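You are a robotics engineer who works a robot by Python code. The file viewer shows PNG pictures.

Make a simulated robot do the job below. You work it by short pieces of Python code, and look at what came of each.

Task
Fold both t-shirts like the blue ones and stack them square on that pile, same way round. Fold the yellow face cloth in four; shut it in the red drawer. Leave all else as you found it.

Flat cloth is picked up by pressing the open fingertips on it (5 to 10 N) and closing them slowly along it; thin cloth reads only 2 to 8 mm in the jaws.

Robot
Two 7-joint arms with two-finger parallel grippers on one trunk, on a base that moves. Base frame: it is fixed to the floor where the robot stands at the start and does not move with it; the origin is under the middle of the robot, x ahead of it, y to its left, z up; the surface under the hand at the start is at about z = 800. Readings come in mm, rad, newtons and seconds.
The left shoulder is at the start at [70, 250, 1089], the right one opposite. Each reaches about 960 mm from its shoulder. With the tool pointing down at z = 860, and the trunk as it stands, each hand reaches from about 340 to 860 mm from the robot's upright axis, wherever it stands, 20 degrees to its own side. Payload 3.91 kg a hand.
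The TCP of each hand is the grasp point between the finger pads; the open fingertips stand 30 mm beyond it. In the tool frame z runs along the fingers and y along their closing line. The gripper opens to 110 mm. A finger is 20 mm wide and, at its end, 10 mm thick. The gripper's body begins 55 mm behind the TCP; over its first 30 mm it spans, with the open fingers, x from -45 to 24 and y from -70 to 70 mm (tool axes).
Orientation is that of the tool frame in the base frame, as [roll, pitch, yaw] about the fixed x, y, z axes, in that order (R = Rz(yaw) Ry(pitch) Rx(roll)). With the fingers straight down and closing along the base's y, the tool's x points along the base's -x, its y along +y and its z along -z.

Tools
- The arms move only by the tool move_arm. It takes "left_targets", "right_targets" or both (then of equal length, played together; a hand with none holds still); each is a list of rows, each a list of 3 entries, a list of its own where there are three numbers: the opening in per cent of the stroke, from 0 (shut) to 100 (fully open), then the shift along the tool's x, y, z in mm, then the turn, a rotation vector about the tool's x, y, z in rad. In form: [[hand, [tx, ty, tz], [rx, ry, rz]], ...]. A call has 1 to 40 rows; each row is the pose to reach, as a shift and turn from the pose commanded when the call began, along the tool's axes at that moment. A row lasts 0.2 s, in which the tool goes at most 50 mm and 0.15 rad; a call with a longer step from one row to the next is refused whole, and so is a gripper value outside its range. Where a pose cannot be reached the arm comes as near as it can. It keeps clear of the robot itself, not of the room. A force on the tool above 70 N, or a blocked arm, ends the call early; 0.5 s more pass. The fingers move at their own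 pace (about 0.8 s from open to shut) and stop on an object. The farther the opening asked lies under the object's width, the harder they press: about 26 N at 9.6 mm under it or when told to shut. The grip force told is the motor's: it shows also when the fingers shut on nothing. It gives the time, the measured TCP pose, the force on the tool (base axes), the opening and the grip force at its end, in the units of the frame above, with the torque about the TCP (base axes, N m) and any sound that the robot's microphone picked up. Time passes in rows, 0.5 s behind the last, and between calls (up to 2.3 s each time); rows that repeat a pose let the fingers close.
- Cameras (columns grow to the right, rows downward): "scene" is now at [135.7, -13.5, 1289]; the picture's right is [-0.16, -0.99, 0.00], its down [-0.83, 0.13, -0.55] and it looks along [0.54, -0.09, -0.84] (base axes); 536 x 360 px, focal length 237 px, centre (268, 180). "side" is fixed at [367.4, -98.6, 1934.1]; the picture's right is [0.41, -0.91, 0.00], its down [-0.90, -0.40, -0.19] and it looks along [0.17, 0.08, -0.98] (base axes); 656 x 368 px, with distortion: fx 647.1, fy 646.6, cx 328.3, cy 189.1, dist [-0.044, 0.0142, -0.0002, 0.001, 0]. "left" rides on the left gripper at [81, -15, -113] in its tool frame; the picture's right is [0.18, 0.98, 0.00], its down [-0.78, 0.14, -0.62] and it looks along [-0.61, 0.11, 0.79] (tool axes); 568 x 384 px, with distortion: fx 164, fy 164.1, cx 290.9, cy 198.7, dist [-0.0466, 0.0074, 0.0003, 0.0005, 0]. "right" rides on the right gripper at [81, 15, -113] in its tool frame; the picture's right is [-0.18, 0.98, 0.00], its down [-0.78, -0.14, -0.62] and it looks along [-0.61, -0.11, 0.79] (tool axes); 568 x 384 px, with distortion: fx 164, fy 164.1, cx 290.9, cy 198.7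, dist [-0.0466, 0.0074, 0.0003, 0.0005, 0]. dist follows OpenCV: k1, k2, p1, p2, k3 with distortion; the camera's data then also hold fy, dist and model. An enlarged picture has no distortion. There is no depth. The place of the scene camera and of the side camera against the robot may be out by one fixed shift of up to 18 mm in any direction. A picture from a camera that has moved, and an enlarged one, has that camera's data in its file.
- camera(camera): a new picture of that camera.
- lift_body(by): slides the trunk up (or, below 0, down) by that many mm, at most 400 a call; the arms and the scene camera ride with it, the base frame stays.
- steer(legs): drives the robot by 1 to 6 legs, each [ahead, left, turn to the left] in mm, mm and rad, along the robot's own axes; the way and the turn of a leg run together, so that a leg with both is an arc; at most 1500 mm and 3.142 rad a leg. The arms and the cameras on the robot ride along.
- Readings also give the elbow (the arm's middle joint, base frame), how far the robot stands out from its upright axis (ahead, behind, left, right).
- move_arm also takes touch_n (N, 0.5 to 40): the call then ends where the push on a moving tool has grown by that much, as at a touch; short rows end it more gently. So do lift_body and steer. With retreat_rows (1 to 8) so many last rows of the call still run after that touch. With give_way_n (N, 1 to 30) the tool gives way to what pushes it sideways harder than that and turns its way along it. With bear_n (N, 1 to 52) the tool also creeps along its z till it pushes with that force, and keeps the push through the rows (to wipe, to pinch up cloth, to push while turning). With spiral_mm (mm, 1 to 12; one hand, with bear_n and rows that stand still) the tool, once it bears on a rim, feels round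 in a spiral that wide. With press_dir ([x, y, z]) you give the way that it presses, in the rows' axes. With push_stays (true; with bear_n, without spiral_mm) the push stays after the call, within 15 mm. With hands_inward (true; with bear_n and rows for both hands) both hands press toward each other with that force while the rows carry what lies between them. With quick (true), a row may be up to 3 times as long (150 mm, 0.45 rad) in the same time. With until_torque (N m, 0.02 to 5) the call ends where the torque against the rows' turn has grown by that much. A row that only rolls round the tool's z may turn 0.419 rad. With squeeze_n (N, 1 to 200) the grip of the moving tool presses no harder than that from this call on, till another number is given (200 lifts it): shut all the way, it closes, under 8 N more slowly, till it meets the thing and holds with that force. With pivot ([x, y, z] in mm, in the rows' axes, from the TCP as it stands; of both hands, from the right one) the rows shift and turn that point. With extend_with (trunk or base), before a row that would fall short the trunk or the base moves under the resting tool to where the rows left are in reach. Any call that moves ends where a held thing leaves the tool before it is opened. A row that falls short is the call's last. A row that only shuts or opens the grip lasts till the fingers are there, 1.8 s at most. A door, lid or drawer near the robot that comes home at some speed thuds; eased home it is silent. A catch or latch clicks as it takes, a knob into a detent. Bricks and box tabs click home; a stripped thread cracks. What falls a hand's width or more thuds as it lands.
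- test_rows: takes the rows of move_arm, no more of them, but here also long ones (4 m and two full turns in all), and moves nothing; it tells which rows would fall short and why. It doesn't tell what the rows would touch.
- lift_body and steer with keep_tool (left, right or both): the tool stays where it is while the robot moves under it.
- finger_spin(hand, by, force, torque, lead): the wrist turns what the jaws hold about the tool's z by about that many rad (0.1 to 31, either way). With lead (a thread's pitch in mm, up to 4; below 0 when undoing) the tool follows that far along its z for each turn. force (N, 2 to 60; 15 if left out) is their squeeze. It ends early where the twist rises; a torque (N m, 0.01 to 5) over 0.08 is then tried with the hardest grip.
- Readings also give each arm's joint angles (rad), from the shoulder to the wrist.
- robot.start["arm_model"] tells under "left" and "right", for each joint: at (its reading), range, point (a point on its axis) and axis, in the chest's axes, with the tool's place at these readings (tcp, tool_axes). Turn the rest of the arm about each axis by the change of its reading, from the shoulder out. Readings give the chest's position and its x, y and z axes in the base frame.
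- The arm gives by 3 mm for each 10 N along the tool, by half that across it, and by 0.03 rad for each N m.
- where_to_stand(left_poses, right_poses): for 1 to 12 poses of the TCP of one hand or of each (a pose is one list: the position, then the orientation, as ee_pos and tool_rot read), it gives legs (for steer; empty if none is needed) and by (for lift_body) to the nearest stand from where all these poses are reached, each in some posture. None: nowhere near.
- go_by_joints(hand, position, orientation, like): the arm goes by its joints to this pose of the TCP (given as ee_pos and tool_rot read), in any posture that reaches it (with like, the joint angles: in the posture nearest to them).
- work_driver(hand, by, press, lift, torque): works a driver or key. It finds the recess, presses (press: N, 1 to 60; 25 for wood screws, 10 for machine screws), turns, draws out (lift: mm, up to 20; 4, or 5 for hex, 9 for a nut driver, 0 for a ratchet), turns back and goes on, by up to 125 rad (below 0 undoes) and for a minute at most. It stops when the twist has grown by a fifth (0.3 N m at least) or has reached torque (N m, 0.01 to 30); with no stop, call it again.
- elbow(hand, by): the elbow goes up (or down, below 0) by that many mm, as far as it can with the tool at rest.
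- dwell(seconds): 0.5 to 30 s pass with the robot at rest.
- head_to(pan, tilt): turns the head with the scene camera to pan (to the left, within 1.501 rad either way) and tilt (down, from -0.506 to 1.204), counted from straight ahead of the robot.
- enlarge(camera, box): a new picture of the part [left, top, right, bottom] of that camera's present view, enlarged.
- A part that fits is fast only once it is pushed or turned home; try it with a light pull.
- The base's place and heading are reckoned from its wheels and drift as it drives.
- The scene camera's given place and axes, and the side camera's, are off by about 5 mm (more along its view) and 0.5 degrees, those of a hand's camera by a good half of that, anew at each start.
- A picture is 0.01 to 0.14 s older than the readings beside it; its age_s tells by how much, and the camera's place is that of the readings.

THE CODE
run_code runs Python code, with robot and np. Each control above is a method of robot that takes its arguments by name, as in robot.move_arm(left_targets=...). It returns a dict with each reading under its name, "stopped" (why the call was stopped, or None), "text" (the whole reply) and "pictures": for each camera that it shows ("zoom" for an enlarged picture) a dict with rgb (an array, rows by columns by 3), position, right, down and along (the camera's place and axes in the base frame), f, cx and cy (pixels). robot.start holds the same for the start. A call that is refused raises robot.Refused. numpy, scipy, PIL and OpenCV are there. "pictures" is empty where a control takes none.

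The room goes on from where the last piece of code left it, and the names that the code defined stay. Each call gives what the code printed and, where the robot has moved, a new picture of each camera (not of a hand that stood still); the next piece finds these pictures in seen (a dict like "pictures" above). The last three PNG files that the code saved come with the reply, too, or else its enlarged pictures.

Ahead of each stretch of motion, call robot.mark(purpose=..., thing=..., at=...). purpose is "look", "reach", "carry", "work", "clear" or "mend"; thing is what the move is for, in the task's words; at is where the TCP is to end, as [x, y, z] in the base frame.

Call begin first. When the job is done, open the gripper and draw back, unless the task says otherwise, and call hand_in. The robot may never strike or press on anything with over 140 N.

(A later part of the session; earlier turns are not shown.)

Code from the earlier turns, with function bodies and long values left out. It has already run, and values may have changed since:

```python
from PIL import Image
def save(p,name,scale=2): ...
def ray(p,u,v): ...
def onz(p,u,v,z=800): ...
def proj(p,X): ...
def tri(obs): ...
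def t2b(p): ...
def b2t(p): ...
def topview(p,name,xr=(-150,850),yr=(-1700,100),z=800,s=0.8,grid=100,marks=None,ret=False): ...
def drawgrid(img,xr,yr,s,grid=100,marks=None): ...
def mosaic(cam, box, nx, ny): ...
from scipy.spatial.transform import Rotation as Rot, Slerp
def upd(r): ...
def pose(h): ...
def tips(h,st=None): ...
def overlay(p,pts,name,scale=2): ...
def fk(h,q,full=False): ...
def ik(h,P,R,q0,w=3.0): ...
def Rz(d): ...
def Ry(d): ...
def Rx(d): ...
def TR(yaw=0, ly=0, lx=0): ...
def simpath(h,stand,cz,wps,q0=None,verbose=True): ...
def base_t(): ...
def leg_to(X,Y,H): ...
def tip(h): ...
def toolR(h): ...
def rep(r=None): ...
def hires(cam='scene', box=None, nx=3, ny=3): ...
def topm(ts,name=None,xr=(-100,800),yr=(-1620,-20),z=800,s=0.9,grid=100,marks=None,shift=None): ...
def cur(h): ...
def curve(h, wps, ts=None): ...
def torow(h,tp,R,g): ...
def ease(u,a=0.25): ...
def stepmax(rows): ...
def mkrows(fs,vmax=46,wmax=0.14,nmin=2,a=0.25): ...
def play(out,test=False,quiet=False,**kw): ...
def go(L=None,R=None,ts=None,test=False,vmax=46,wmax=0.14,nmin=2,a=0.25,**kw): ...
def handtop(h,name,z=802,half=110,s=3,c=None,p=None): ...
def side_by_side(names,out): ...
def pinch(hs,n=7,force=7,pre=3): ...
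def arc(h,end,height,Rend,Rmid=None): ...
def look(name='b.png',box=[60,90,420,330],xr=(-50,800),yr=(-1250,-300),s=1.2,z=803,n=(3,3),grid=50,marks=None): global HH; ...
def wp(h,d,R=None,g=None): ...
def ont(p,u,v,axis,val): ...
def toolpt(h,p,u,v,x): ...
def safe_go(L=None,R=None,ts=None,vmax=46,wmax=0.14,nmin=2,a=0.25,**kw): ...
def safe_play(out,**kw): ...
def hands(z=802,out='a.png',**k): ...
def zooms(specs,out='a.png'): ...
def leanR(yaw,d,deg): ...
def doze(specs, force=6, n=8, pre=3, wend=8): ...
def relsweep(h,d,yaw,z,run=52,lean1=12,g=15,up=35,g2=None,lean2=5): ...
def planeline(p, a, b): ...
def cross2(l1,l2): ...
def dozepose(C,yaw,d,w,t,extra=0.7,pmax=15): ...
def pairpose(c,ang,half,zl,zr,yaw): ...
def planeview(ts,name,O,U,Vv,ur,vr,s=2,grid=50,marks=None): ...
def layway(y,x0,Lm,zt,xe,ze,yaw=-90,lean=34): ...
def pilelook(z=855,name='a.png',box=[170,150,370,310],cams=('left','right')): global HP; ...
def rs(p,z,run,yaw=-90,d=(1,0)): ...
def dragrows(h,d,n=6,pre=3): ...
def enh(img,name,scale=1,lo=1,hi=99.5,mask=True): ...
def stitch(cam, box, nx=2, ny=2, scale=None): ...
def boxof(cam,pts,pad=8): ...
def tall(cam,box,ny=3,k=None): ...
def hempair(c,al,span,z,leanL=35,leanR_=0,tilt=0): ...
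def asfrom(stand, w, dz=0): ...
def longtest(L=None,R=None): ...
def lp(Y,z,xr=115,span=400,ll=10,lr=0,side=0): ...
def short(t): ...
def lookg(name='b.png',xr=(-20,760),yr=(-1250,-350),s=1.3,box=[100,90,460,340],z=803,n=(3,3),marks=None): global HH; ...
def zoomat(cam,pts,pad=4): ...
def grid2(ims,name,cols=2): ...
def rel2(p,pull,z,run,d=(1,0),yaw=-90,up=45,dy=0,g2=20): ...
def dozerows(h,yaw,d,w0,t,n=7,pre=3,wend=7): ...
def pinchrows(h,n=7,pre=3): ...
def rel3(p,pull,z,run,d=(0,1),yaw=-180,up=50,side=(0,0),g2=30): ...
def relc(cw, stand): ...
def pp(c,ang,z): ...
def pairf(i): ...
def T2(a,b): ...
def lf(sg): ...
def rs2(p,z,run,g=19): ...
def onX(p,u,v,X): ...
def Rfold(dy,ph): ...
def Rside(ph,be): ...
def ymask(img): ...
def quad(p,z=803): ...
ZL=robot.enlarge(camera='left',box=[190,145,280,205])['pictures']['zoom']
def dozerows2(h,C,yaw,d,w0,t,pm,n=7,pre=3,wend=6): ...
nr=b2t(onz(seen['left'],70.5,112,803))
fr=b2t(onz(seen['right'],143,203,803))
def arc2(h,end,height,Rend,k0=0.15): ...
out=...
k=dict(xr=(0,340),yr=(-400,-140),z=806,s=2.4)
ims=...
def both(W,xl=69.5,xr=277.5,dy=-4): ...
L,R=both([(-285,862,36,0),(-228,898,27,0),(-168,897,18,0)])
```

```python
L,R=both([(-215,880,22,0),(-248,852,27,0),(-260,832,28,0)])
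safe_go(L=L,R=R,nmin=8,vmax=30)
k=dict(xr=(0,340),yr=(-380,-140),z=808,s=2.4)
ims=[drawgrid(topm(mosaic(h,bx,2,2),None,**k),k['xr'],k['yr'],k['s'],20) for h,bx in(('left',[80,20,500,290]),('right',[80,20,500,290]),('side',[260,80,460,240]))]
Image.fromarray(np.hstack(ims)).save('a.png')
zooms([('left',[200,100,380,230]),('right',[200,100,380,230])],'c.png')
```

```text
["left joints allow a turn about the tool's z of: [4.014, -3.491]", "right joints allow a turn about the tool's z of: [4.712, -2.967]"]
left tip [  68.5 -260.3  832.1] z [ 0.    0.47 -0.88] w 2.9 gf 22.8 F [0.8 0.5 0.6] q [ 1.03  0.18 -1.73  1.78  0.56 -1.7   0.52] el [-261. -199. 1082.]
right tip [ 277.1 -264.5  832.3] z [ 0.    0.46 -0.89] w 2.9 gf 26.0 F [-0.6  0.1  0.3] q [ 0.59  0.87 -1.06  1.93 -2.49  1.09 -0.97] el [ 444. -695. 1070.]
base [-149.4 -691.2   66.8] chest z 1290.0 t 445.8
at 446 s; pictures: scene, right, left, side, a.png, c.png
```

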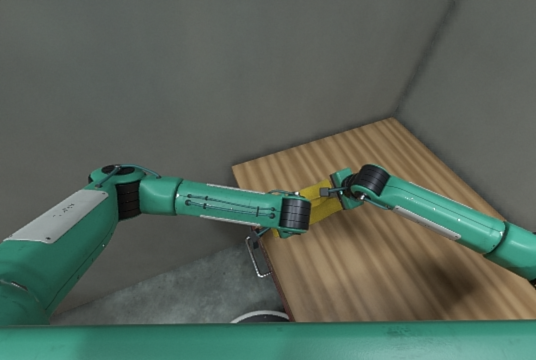

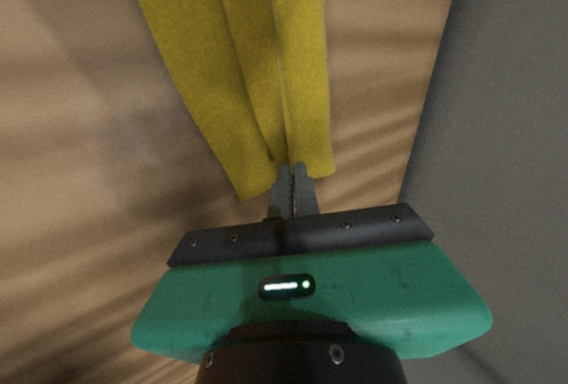

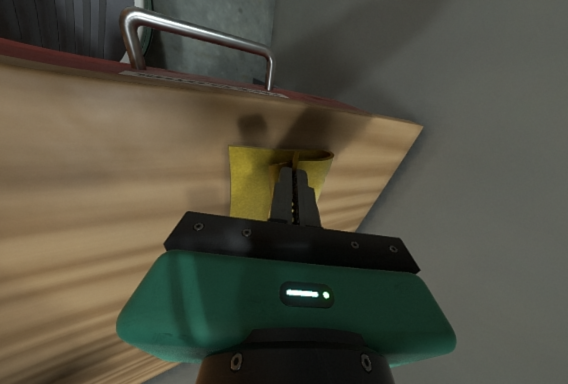

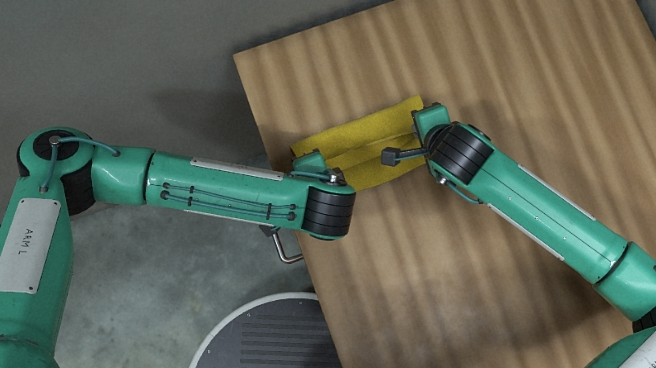

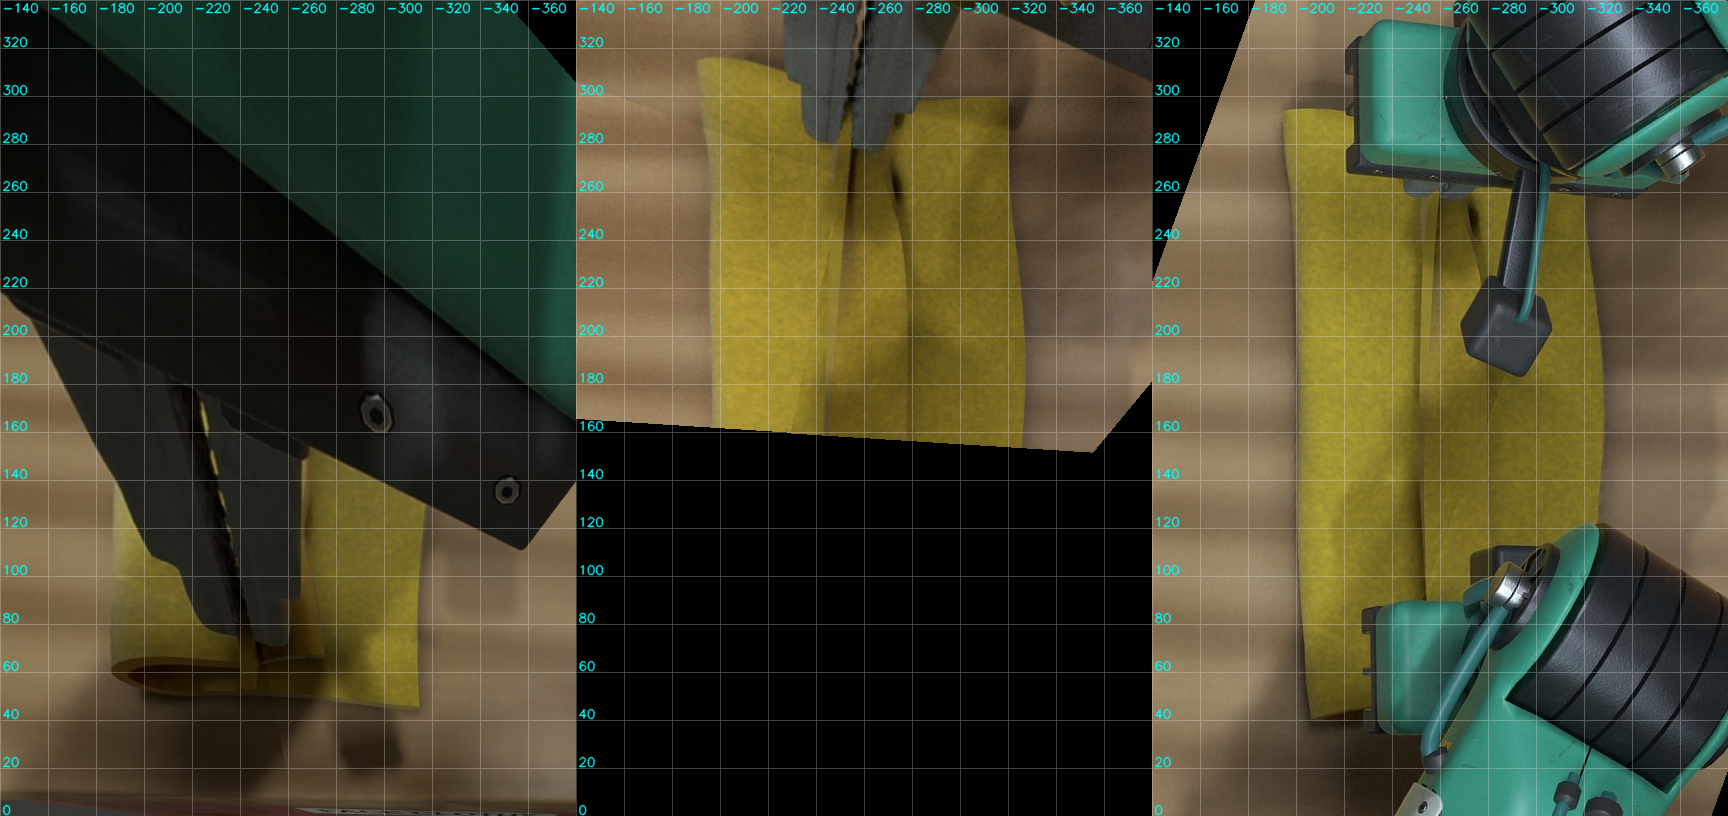

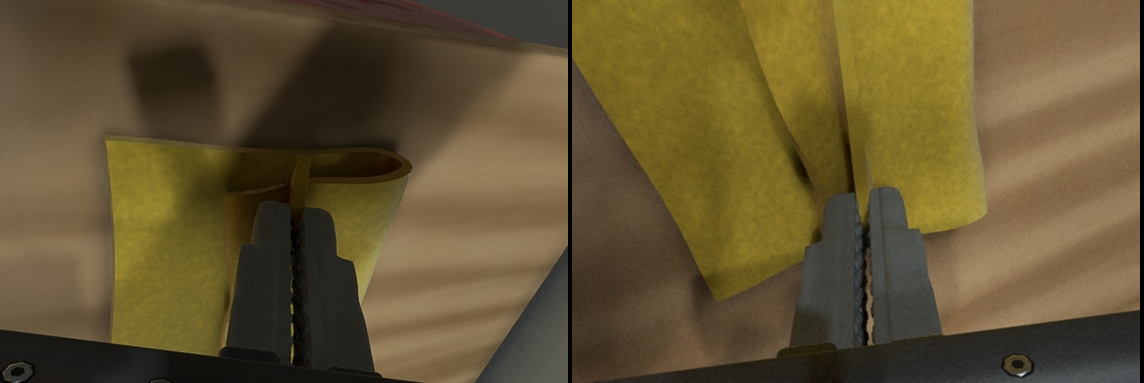

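```python
L,R=both([(-263,833,25,14),(-276,832,18,17),(-298,826,12,17),(-325,819,10,17),(-345,840,6,20),(-350,880,2,28)])
robot.mark(purpose='clear',thing='yellow face cloth first fold',at=t2b([70,-350,910]).tolist())
safe_go(L=L,R=R,ts=[0.2,0.35,0.5,0.68,0.84,1],nmin=14,a=0.12)
k=dict(xr=(0,340),yr=(-380,-140),z=808,s=2.4)
ims=[drawgrid(topm(mosaic(h,bx,2,2),None,**k),k['xr'],k['yr'],k['s'],20) for h,bx in(('left',[180,20,540,290]),('right',[180,0,540,290]),('side',[260,80,460,240]))]
Image.fromarray(np.hstack(ims)).save('a.png')
```

```text
["left joints allow a turn about the tool's z of: [3.665, -2.793]", "right joints allow a turn about the tool's z of: [4.363, -2.094]"]
left tip [  68.6 -349.1  879.2] z [ 0.    0.04 -1.  ] w 31.9 gf 0.2 F [0.4 0.3 0.9] q [ 0.98  0.19 -1.52  1.88  0.96 -1.7   0.48] el [-269. -206. 1069.]
right tip [ 277.4 -353.7  880.3] z [-0.    0.04 -1.  ] w 31.7 gf 0.1 F [-0.2 -0.1  0. ] q [ 0.73  0.92 -1.08  2.04 -2.11  1.56 -0.99] el [ 465. -683. 1106.]
base [-149.5 -691.1   66.8] chest z 1290.0 t 449.2
at 449 s; pictures: scene, right, left, side, a.png
```

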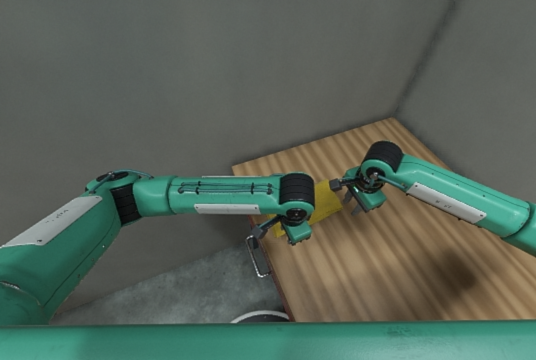

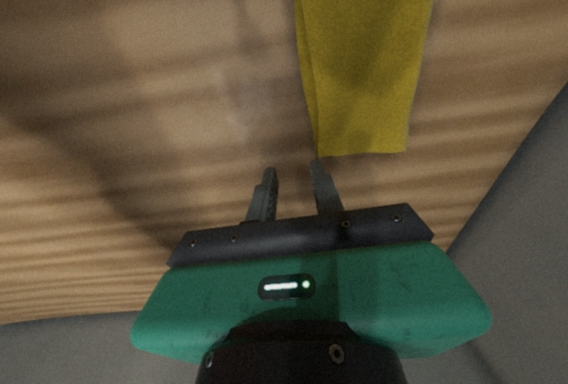

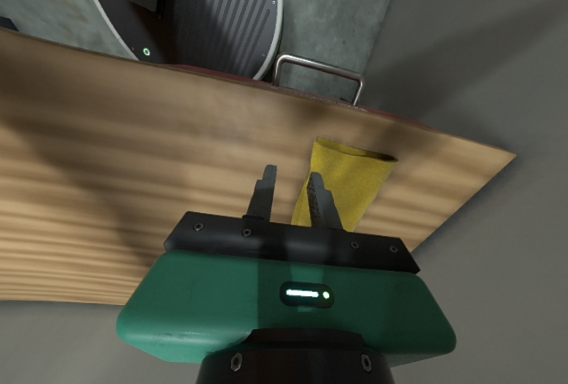

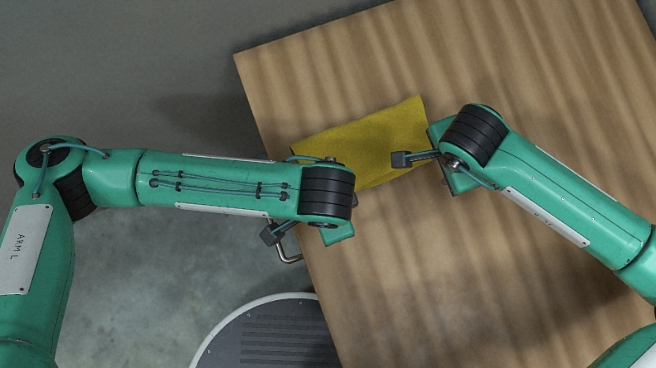

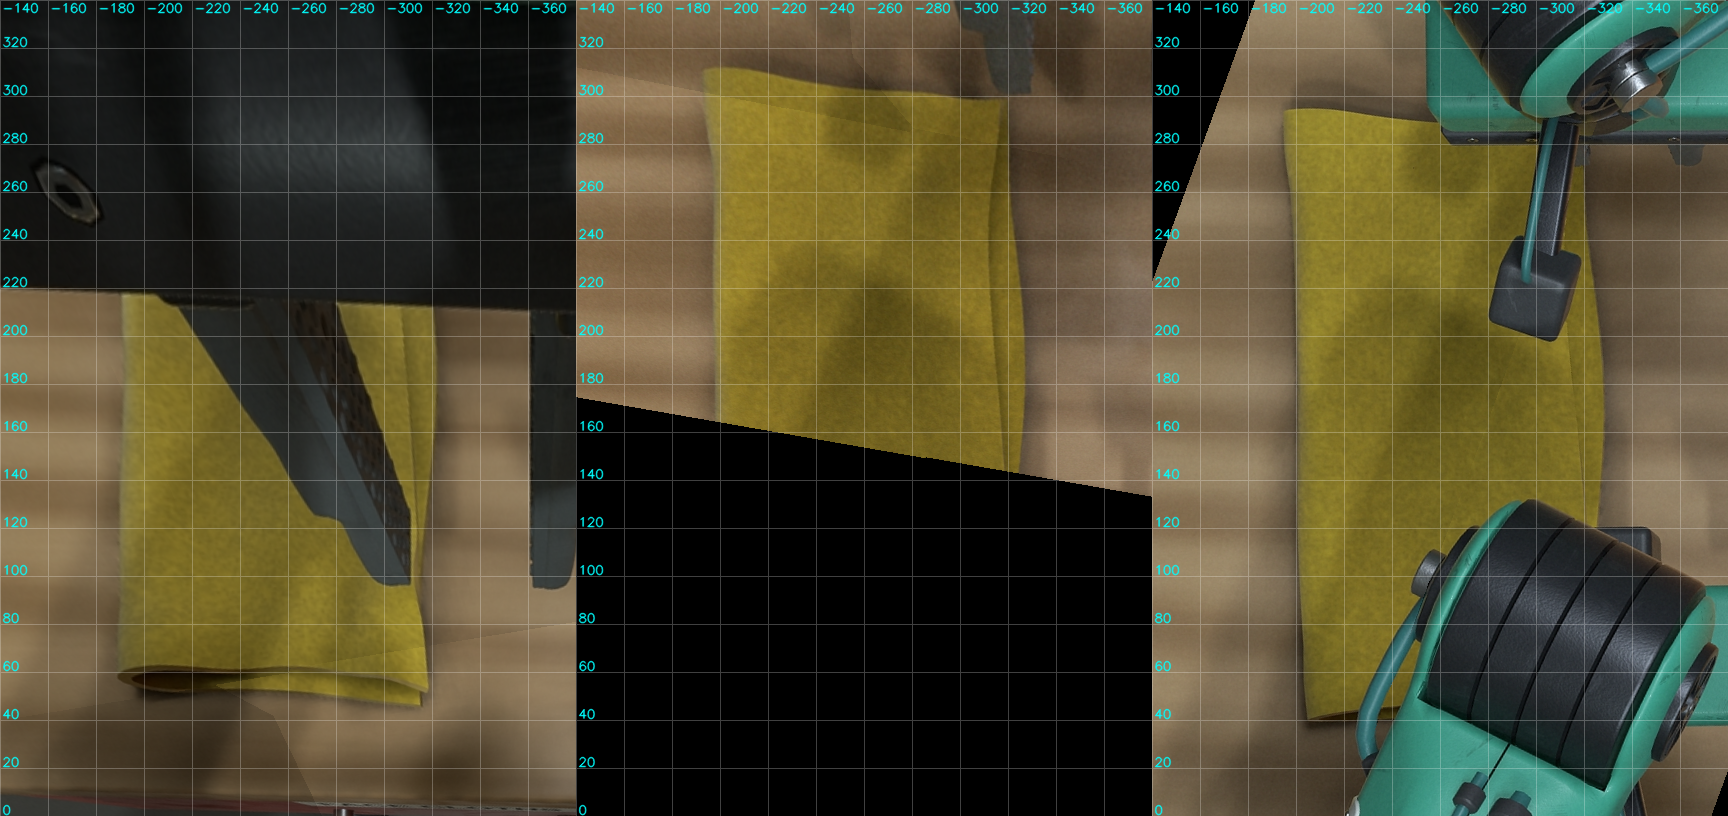

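```python
b0=base_t()
print(longtest([([-250,-330,860],TR(-90,-25),30),([-60,-316,738],TR(-90,-35),28),([-28,-316,693],TR(-90,-35),28),([-330,-316,693],TR(-90,-35),0)],None))
simpath('left',b0,1289,[([-100,-345,890],TR(-40,-10)),([-250,-330,860],TR(-90,-25)),([-60,-316,738],TR(-90,-35)),([-28,-316,693],TR(-90,-35)),([-180,-316,693],TR(-90,-35)),([-330,-316,693],TR(-90,-35))])
sp=(-90,(1,0),58,5.6); wr=dozepose([256,-254,812],*sp,extra=0)
L=[([-60,-350,895],TR(-30,-6),30),([-170,-338,885],TR(-68,-17),30),([-240,-330,862],TR(-90,-25),30)]
R=[([288,-315,888],TR(-35),45),([287,-268,868],TR(-76,3),53),(wr[0]+[0,0,32],wr[1],wr[2])]
robot.mark(purpose='reach',thing='yellow face cloth far end',at=t2b(wr[0]+[3,0,25]).tolist())
safe_go(L=L,R=R,ts=[0.36,0.74,1],nmin=12,a=0.2)
k=dict(xr=(200,360),yr=(-350,-170),z=806,s=4)
p=robot.enlarge(camera='right',box=[150,60,440,256])['pictures']['zoom']
Image.fromarray(drawgrid(topm(p,None,**k),k['xr'],k['yr'],k['s'],20,[b2t(x) for x in tips('right')])).save('a.png')
```

```text
every row is in reach
left [-100 -345  890] err 0.0 [ 1.03  0.71 -1.66  2.34  0.89 -1.39 -0.2 ] elbow [-472. -186. 1126.]
left [-250 -330  860] err 0.0 [ 1.01  1.34 -1.93  2.43  0.66 -0.71 -1.38] elbow [-672. -298. 1226.]
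left [ -60 -316  738] err 0.0 [ 0.75  0.77 -1.73  1.97  0.43 -0.62 -1.15] elbow [-517. -241. 1067.]
left [ -28 -316  693] err 0.0 [ 0.71  0.65 -1.73  1.8   0.41 -0.57 -1.15] elbow [-479. -247. 1038.]
left [-180 -316  693] err 0.0 [ 0.63  0.99 -1.77  1.93  0.32 -0.37 -1.19] elbow [-598. -279. 1098.]
left [-330 -316  693] err 0.0 [ 0.57  1.28 -1.82  1.9   0.26 -0.06 -1.25] elbow [-673. -320. 1174.]
["left joints allow a turn about the tool's z of: [1.92, -4.538]", "right joints allow a turn about the tool's z of: [3.142, -3.491]"]
left tip [-239.4 -329.8  863.7] z [ 0.42 -0.   -0.91] w 31.9 gf 0.1 F [0.6 0.2 0.7] q [ 1.02  1.33 -1.92  2.45  0.65 -0.74 -1.36] el [-664. -293. 1224.]
right tip [ 285.8 -254.   841.3] z [-0.07  0.   -1.  ] w 57.8 gf 0.1 F [-0.1 -0.3  0. ] q [ 0.67  0.62 -0.86  1.64 -2.19  1.65  0.32] el [ 400. -613. 1036.]
base [-149.5 -691.1   66.8] chest z 1289.4 t 453.6
at 454 s; pictures: scene, right, left, side, a.png
```

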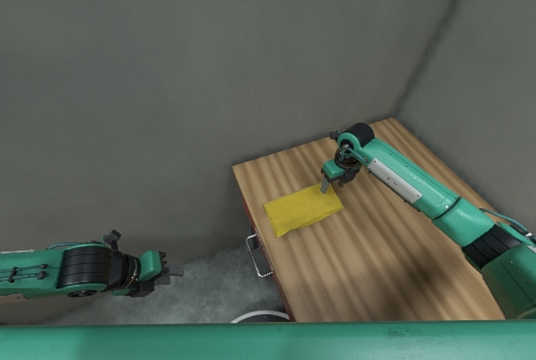

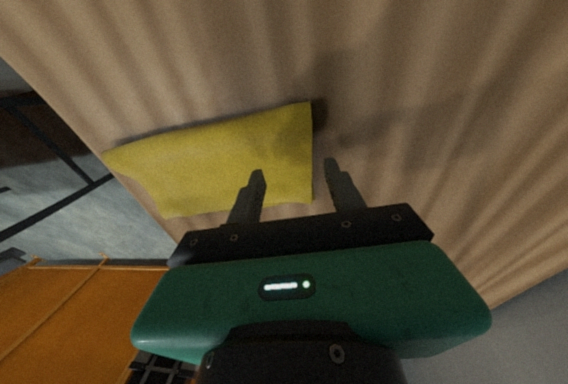

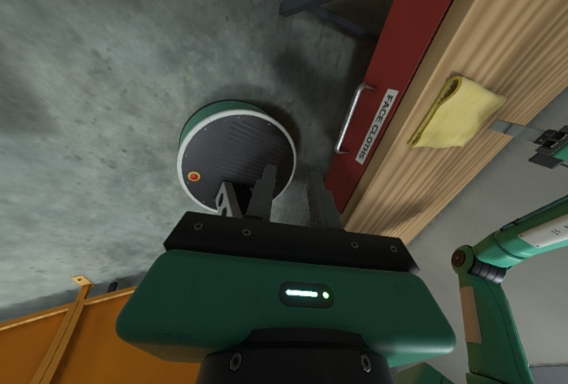

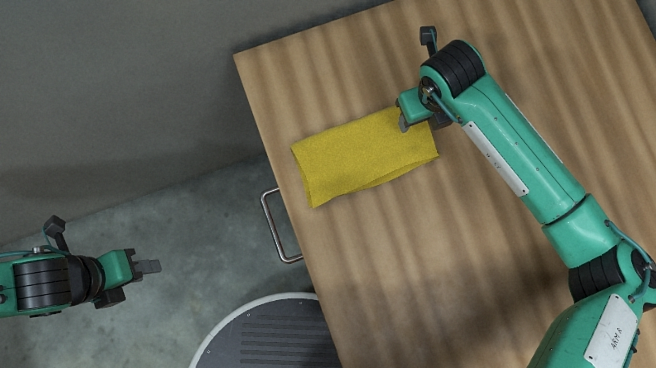

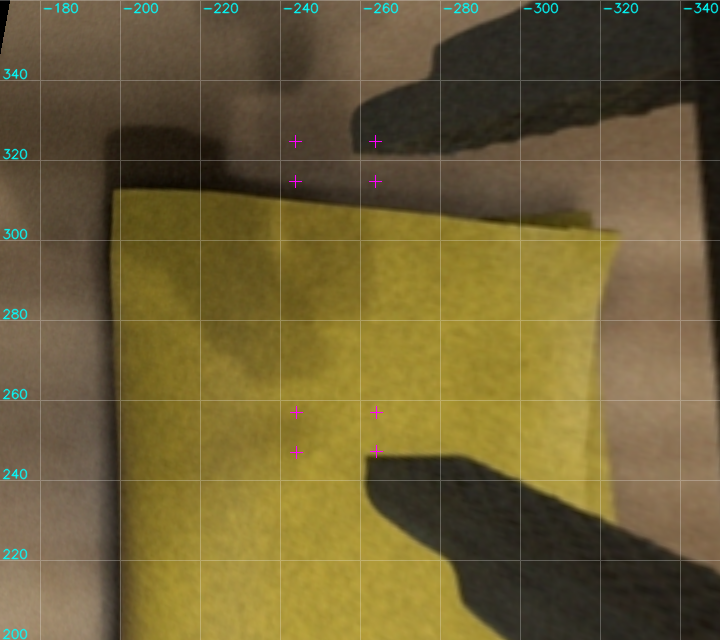

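```python
print(longtest(None,[([262,-254,806],TR(-90,14),0),([190,-255,880],TR(-90,-8),0),([108,-256,832],TR(-90,-28),0),([40,-256,825],TR(-90,-12),15)]))
wr=dozepose([258,-254,812],*sp,extra=0)
safe_go(R=[wr],nmin=4,quiet=True)
p0=tip('right'); C=p0-dozepose([0,0,0],*sp,extra=0)[0]; yaw,d,w0,t=sp
rows=[torow('right',*dozepose(C,*sp,extra=0))]*3+[torow('right',*dozepose(C,yaw,d,w0+(14-w0)*(i+1)/9,t,extra=0,pmax=12)) for i in range(9)]
rows+=[[0,rows[-1][1],rows[-1][2]]]*2
safe_play({'right':rows},bear_n=9)
zooms([('right',[200,70,400,230]),('left',[400,70,540,170]),('scene',[290,165,360,225])])
```

```text
every row is in reach
["right joints allow a turn about the tool's z of: [3.142, -3.316]"]
left tip [-239.8 -330.5  863.7] z [ 0.42 -0.   -0.91] w 31.9 gf 0.0 F [0.5 0.2 0.8] q [ 1.02  1.33 -1.92  2.45  0.65 -0.74 -1.36] el [-664. -293. 1224.]
right tip [ 263.9 -253.1  805. ] z [-0.21  0.   -0.98] w 9.0 gf 25.7 F [0.4 0.9 9.1] q [ 0.62  0.6  -0.84  1.56 -2.11  1.55  0.25] el [ 388. -618. 1021.]
base [-149.5 -691.1   66.8] chest z 1289.7 t 458.1
at 458 s; pictures: scene, right, side, a.png
```

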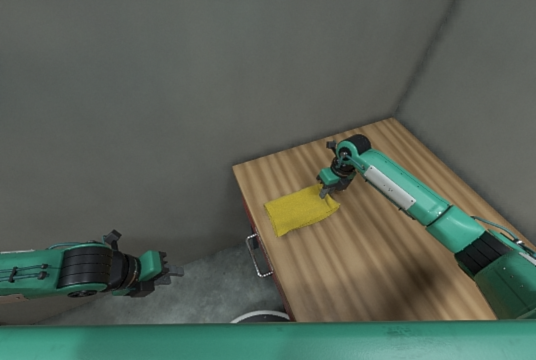

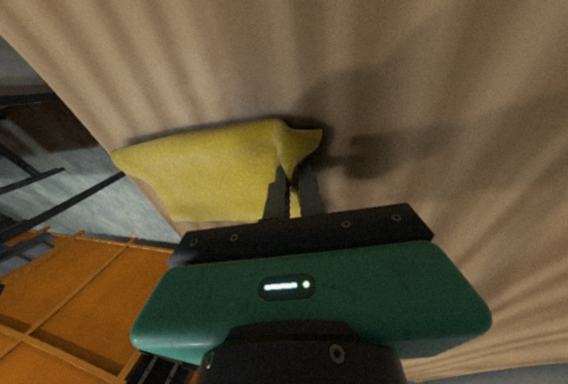

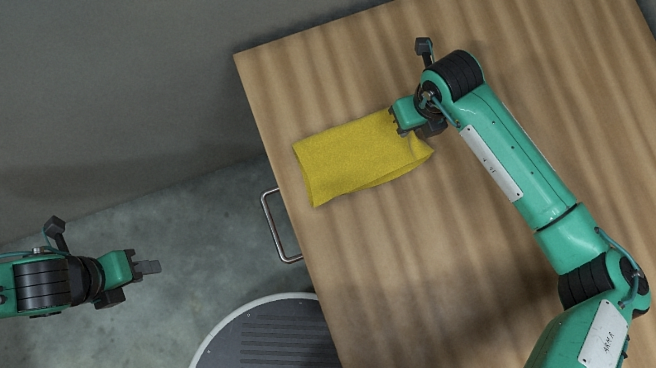

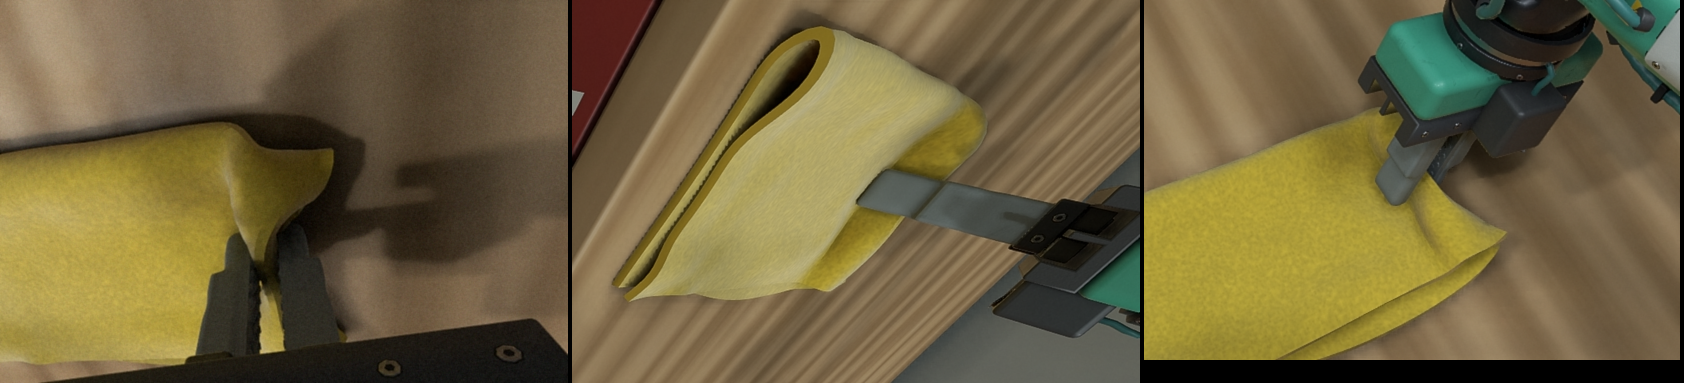

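```python
robot.mark(purpose='work',thing='yellow face cloth second fold',at=t2b([95,-256,858]).tolist())
safe_go(R=[([256,-253.5,832],TR(-90,8),0),([222,-254,872],TR(-90,0),0)],ts=[0.4,1],nmin=7)
zooms([('right',[180,70,400,230]),('left',[400,70,540,170]),('scene',[280,165,360,230])])
```

```text
["right joints allow a turn about the tool's z of: [2.793, -3.665]"]
left tip [-239.5 -330.4  863.8] z [ 0.42 -0.   -0.91] w 31.9 gf 0.1 F [0.4 0.1 0.9] q [ 1.02  1.33 -1.92  2.45  0.65 -0.74 -1.36] el [-664. -293. 1224.]
right tip [ 221.5 -254.8  867.9] z [ 0.   -0.01 -1.  ] w 8.2 gf 25.8 F [-0.4 -0.1 -0.1] q [ 0.71  0.55 -0.94  1.76 -2.26  1.77  0.51] el [ 383. -584. 1032.]
base [-149.5 -691.1   66.8] chest z 1289.6 t 460.0
at 460 s; pictures: scene, right, side, a.png
```

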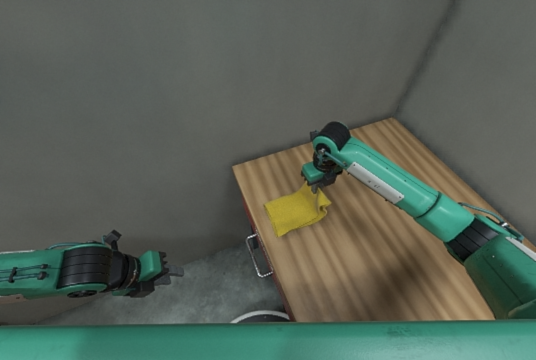

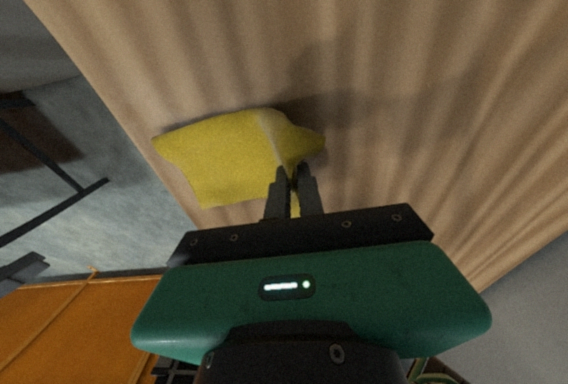

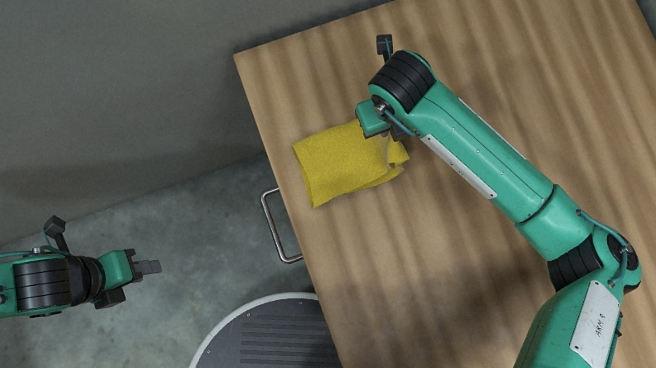

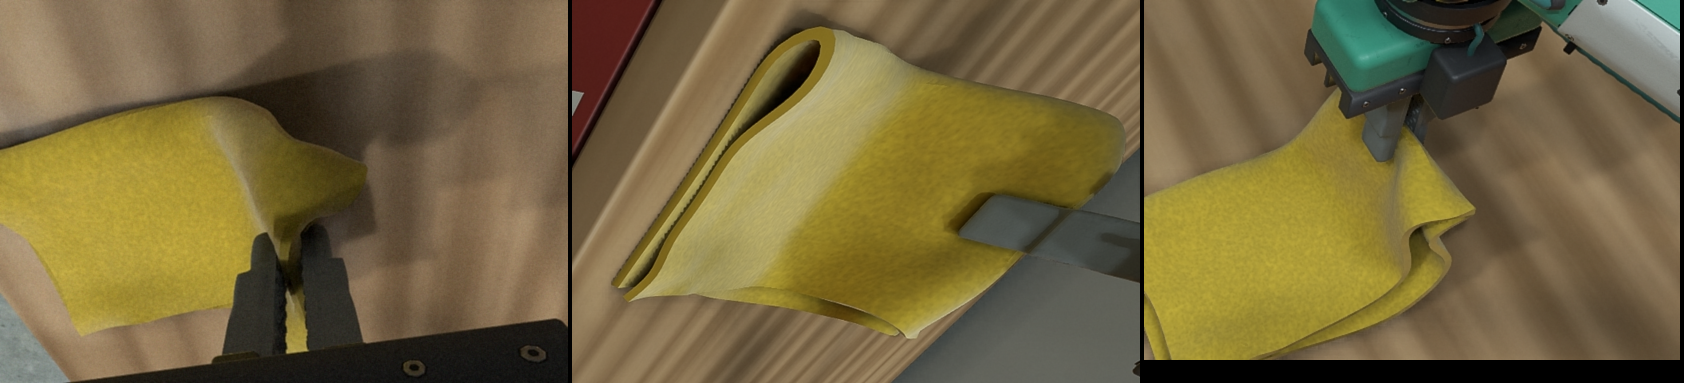

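```python
safe_go(R=[([172,-255,882],TR(-90,-11),0),([128,-256,862],TR(-90,-22),0),([112,-256,834],TR(-90,-27),0)],nmin=9,vmax=30)
k=dict(xr=(0,240),yr=(-360,-160),z=812,s=3)
ims=[drawgrid(topm(mosaic(h,bx,2,2),None,**k),k['xr'],k['yr'],k['s'],20) for h,bx in(('right',[180,60,420,230]),('side',[260,100,400,230]),('scene',[250,175,340,250]))]
Image.fromarray(np.hstack(ims)).save('a.png')
zooms([('right',[200,70,400,230]),('left',[400,70,540,170]),('scene',[255,180,330,245])],'c.png')
```

```text
["right joints allow a turn about the tool's z of: [2.094, -4.363]"]
left tip [-239.8 -330.4  863.7] z [ 0.42 -0.   -0.91] w 31.9 gf 0.1 F [0.6 0.  0.9] q [ 1.02  1.33 -1.92  2.45  0.65 -0.74 -1.35] el [-664. -293. 1224.]
right tip [ 111.6 -255.8  833.8] z [ 0.45  0.   -0.89] w 8.0 gf 25.6 F [-0.2  0.2 -0.2] q [ 1.08  0.27 -1.68  1.69 -2.3   1.82  1.08] el [ 326. -444. 1103.]
base [-149.4 -691.2   66.8] chest z 1288.9 t 462.2
at 462 s; pictures: scene, right, side, a.png, c.png
```

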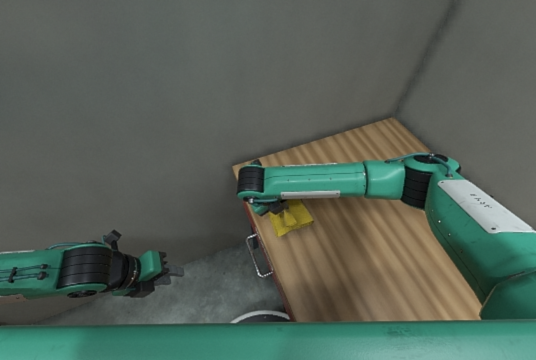

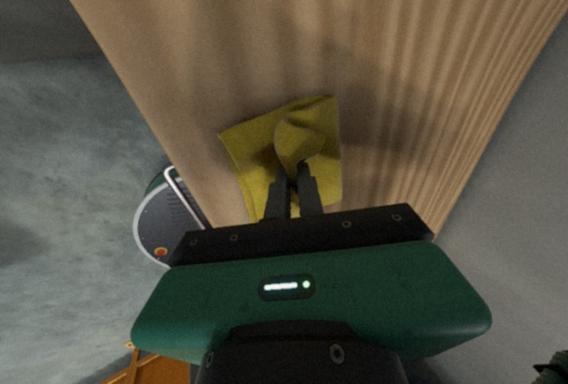

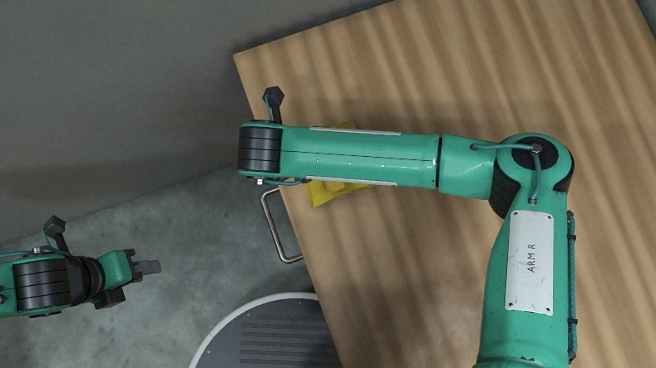

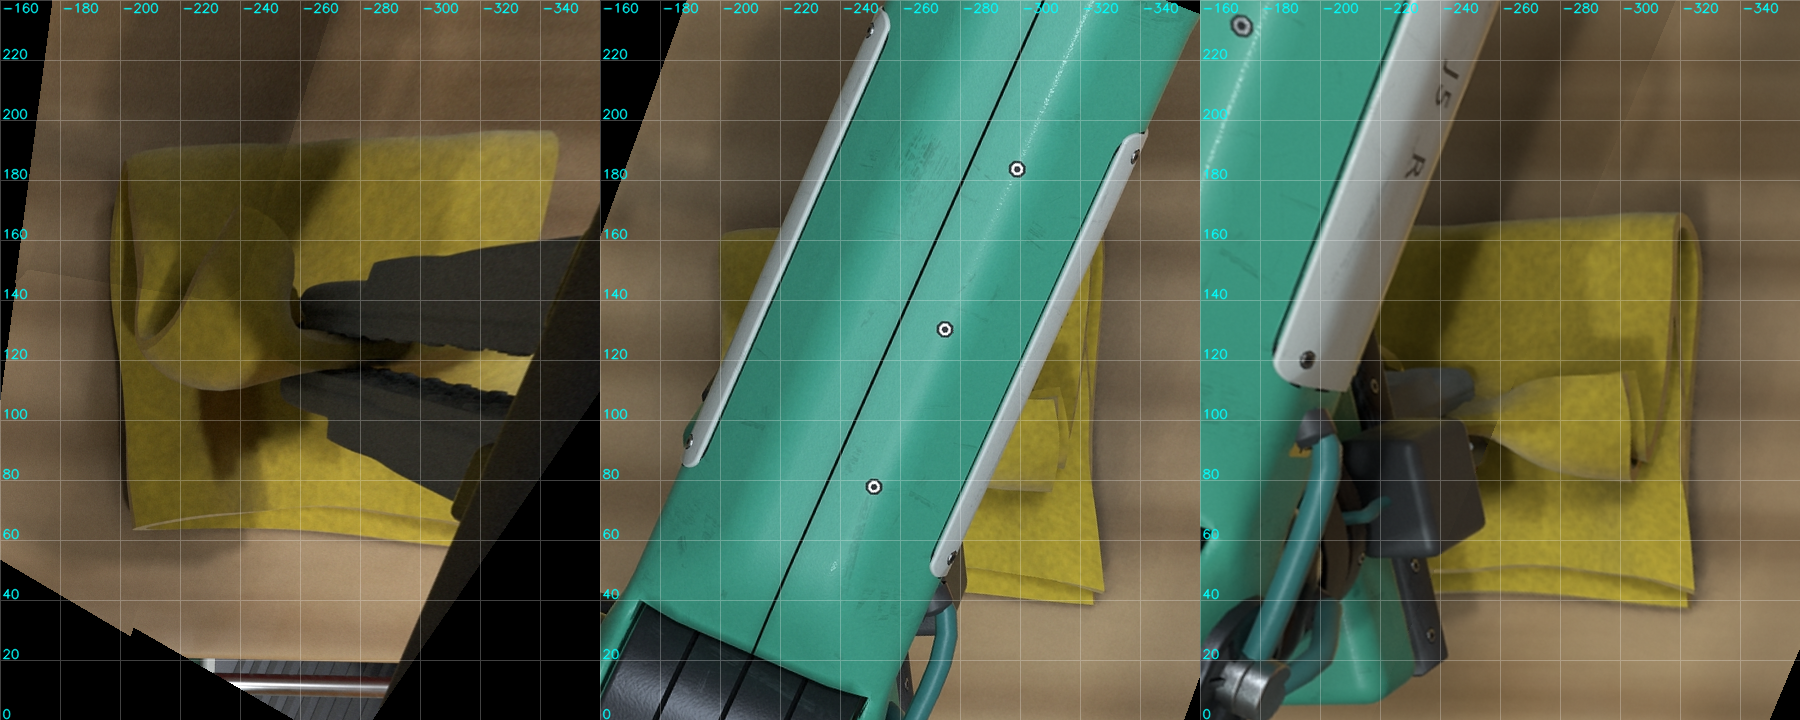

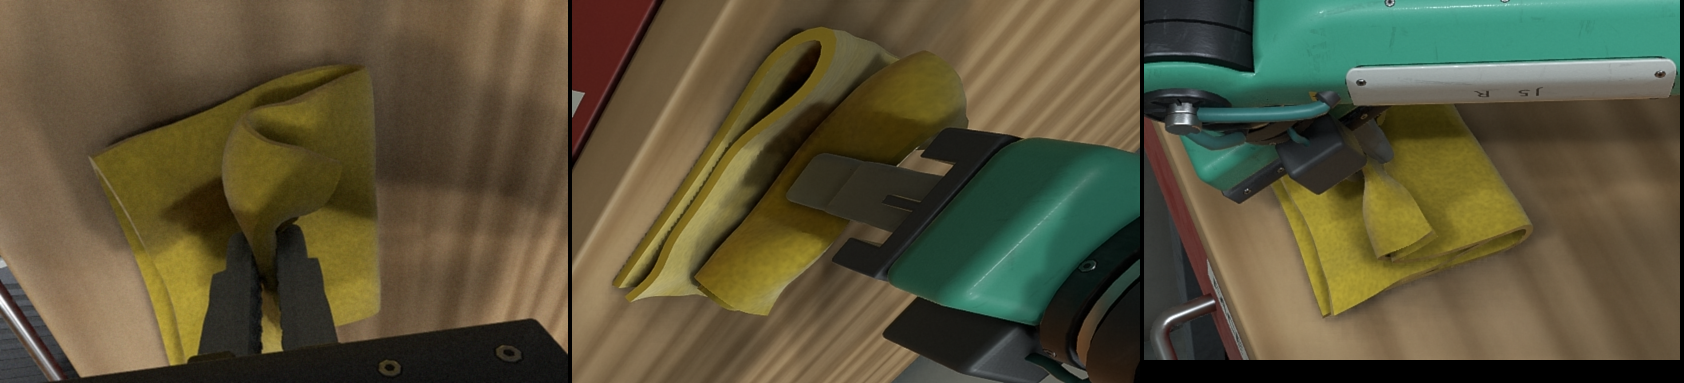

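```python
W=[(110,836,25,20),(100,836,18,24),(78,832,12,24),(48,827,10,24),(28,845,8,30),(35,885,5,45)]
R=[([x,-256,z],TR(-90,-ph),g) for x,z,ph,g in W]
robot.mark(purpose='clear',thing='yellow face cloth second fold',at=t2b([32,-256,915]).tolist())
safe_go(R=R,ts=[0.2,0.35,0.52,0.7,0.85,1],nmin=14,a=0.12)
k=dict(xr=(0,240),yr=(-360,-160),z=812,s=3)
ims=[drawgrid(topm(mosaic(h,bx,2,2),None,**k),k['xr'],k['yr'],k['s'],20) for h,bx in(('right',[240,60,460,230]),('side',[260,100,400,230]),('scene',[250,175,340,250]))]
Image.fromarray(np.hstack(ims)).save('a.png')
zooms([('right',[260,80,440,230]),('left',[400,70,540,170]),('scene',[255,180,330,245])],'c.png')
```

```text
["right joints allow a turn about the tool's z of: [2.094, -4.189]"]
left tip [-239.9 -330.4  863.7] z [ 0.42 -0.   -0.91] w 31.9 gf 0.1 F [ 0.6 -0.1  0.8] q [ 1.02  1.33 -1.92  2.45  0.64 -0.74 -1.35] el [-664. -293. 1224.]
right tip [  34.9 -256.1  885.1] z [ 0.09  0.   -1.  ] w 49.4 gf 0.1 F [-0.3 -0.1 -0.2] q [ 1.1   0.29 -1.54  1.8  -2.08  1.65  1.1 ] el [ 336. -444. 1115.]
base [-149.5 -691.1   66.8] chest z 1290.4 t 465.4
at 465 s; pictures: scene, right, side, a.png, c.png
```

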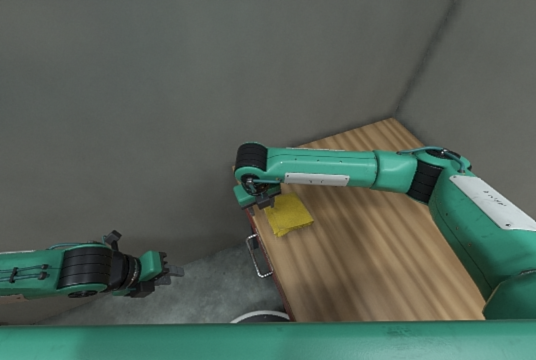

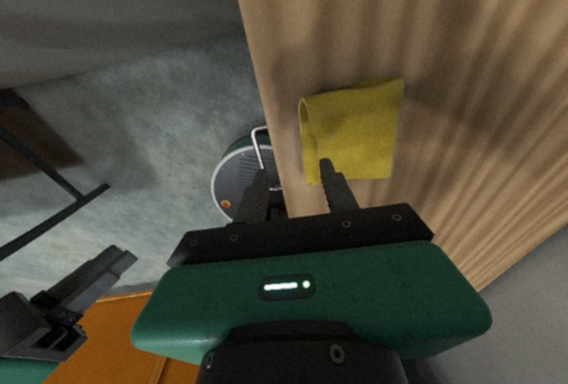

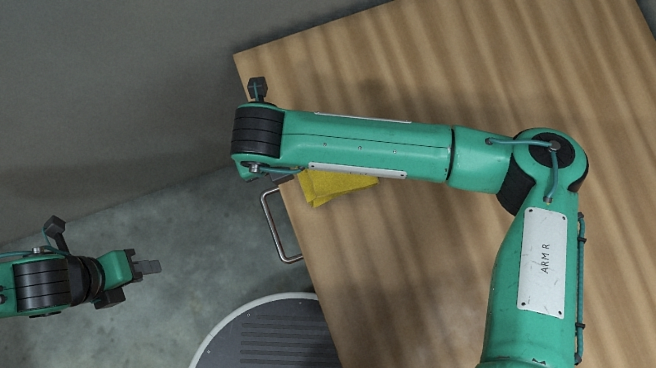

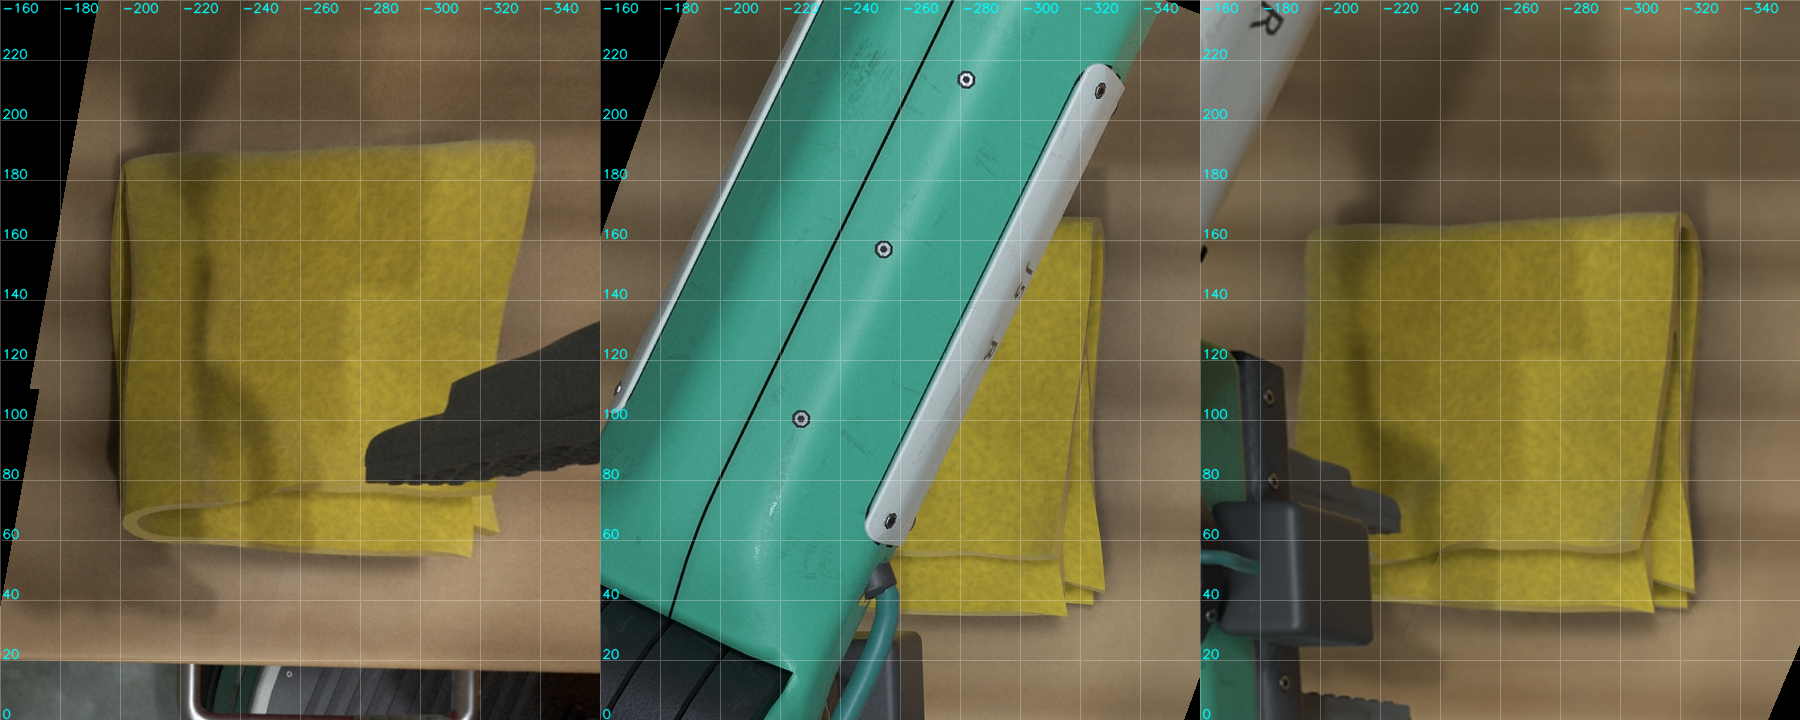

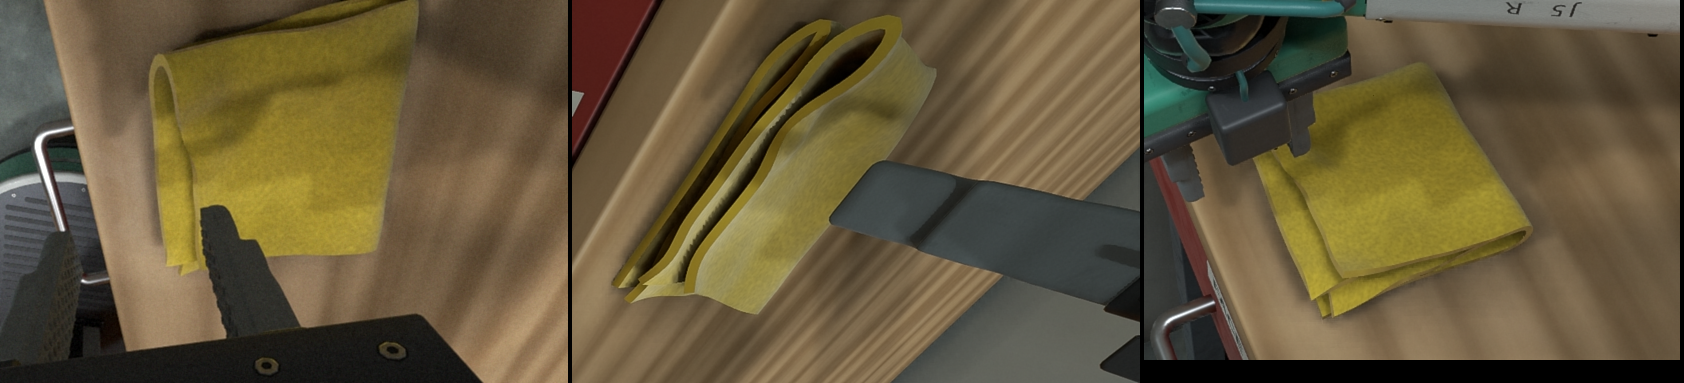

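```python
Z2=robot.enlarge(camera='left',box=[310,72,400,165])['pictures']['zoom']
save(Z2,'a.png',1.5); print(Z2['rgb'].shape)
for P in([-36,-380,706],[-36,-251,706],[1,-383,704]):
    print(P,(proj(Z2,t2b(np.array(P,float)))*1.5).round(), proj(ZL,t2b(np.array(P,float))).round())
```

```text
(383, 568, 3)
[-36, -380, 706] [309. 500.] [155.  87.]
[-36, -251, 706] [449. 121.] [434. 165.]
[1, -383, 704] [371. 503.] [147. 152.]
at 465 s; pictures: a.png
```

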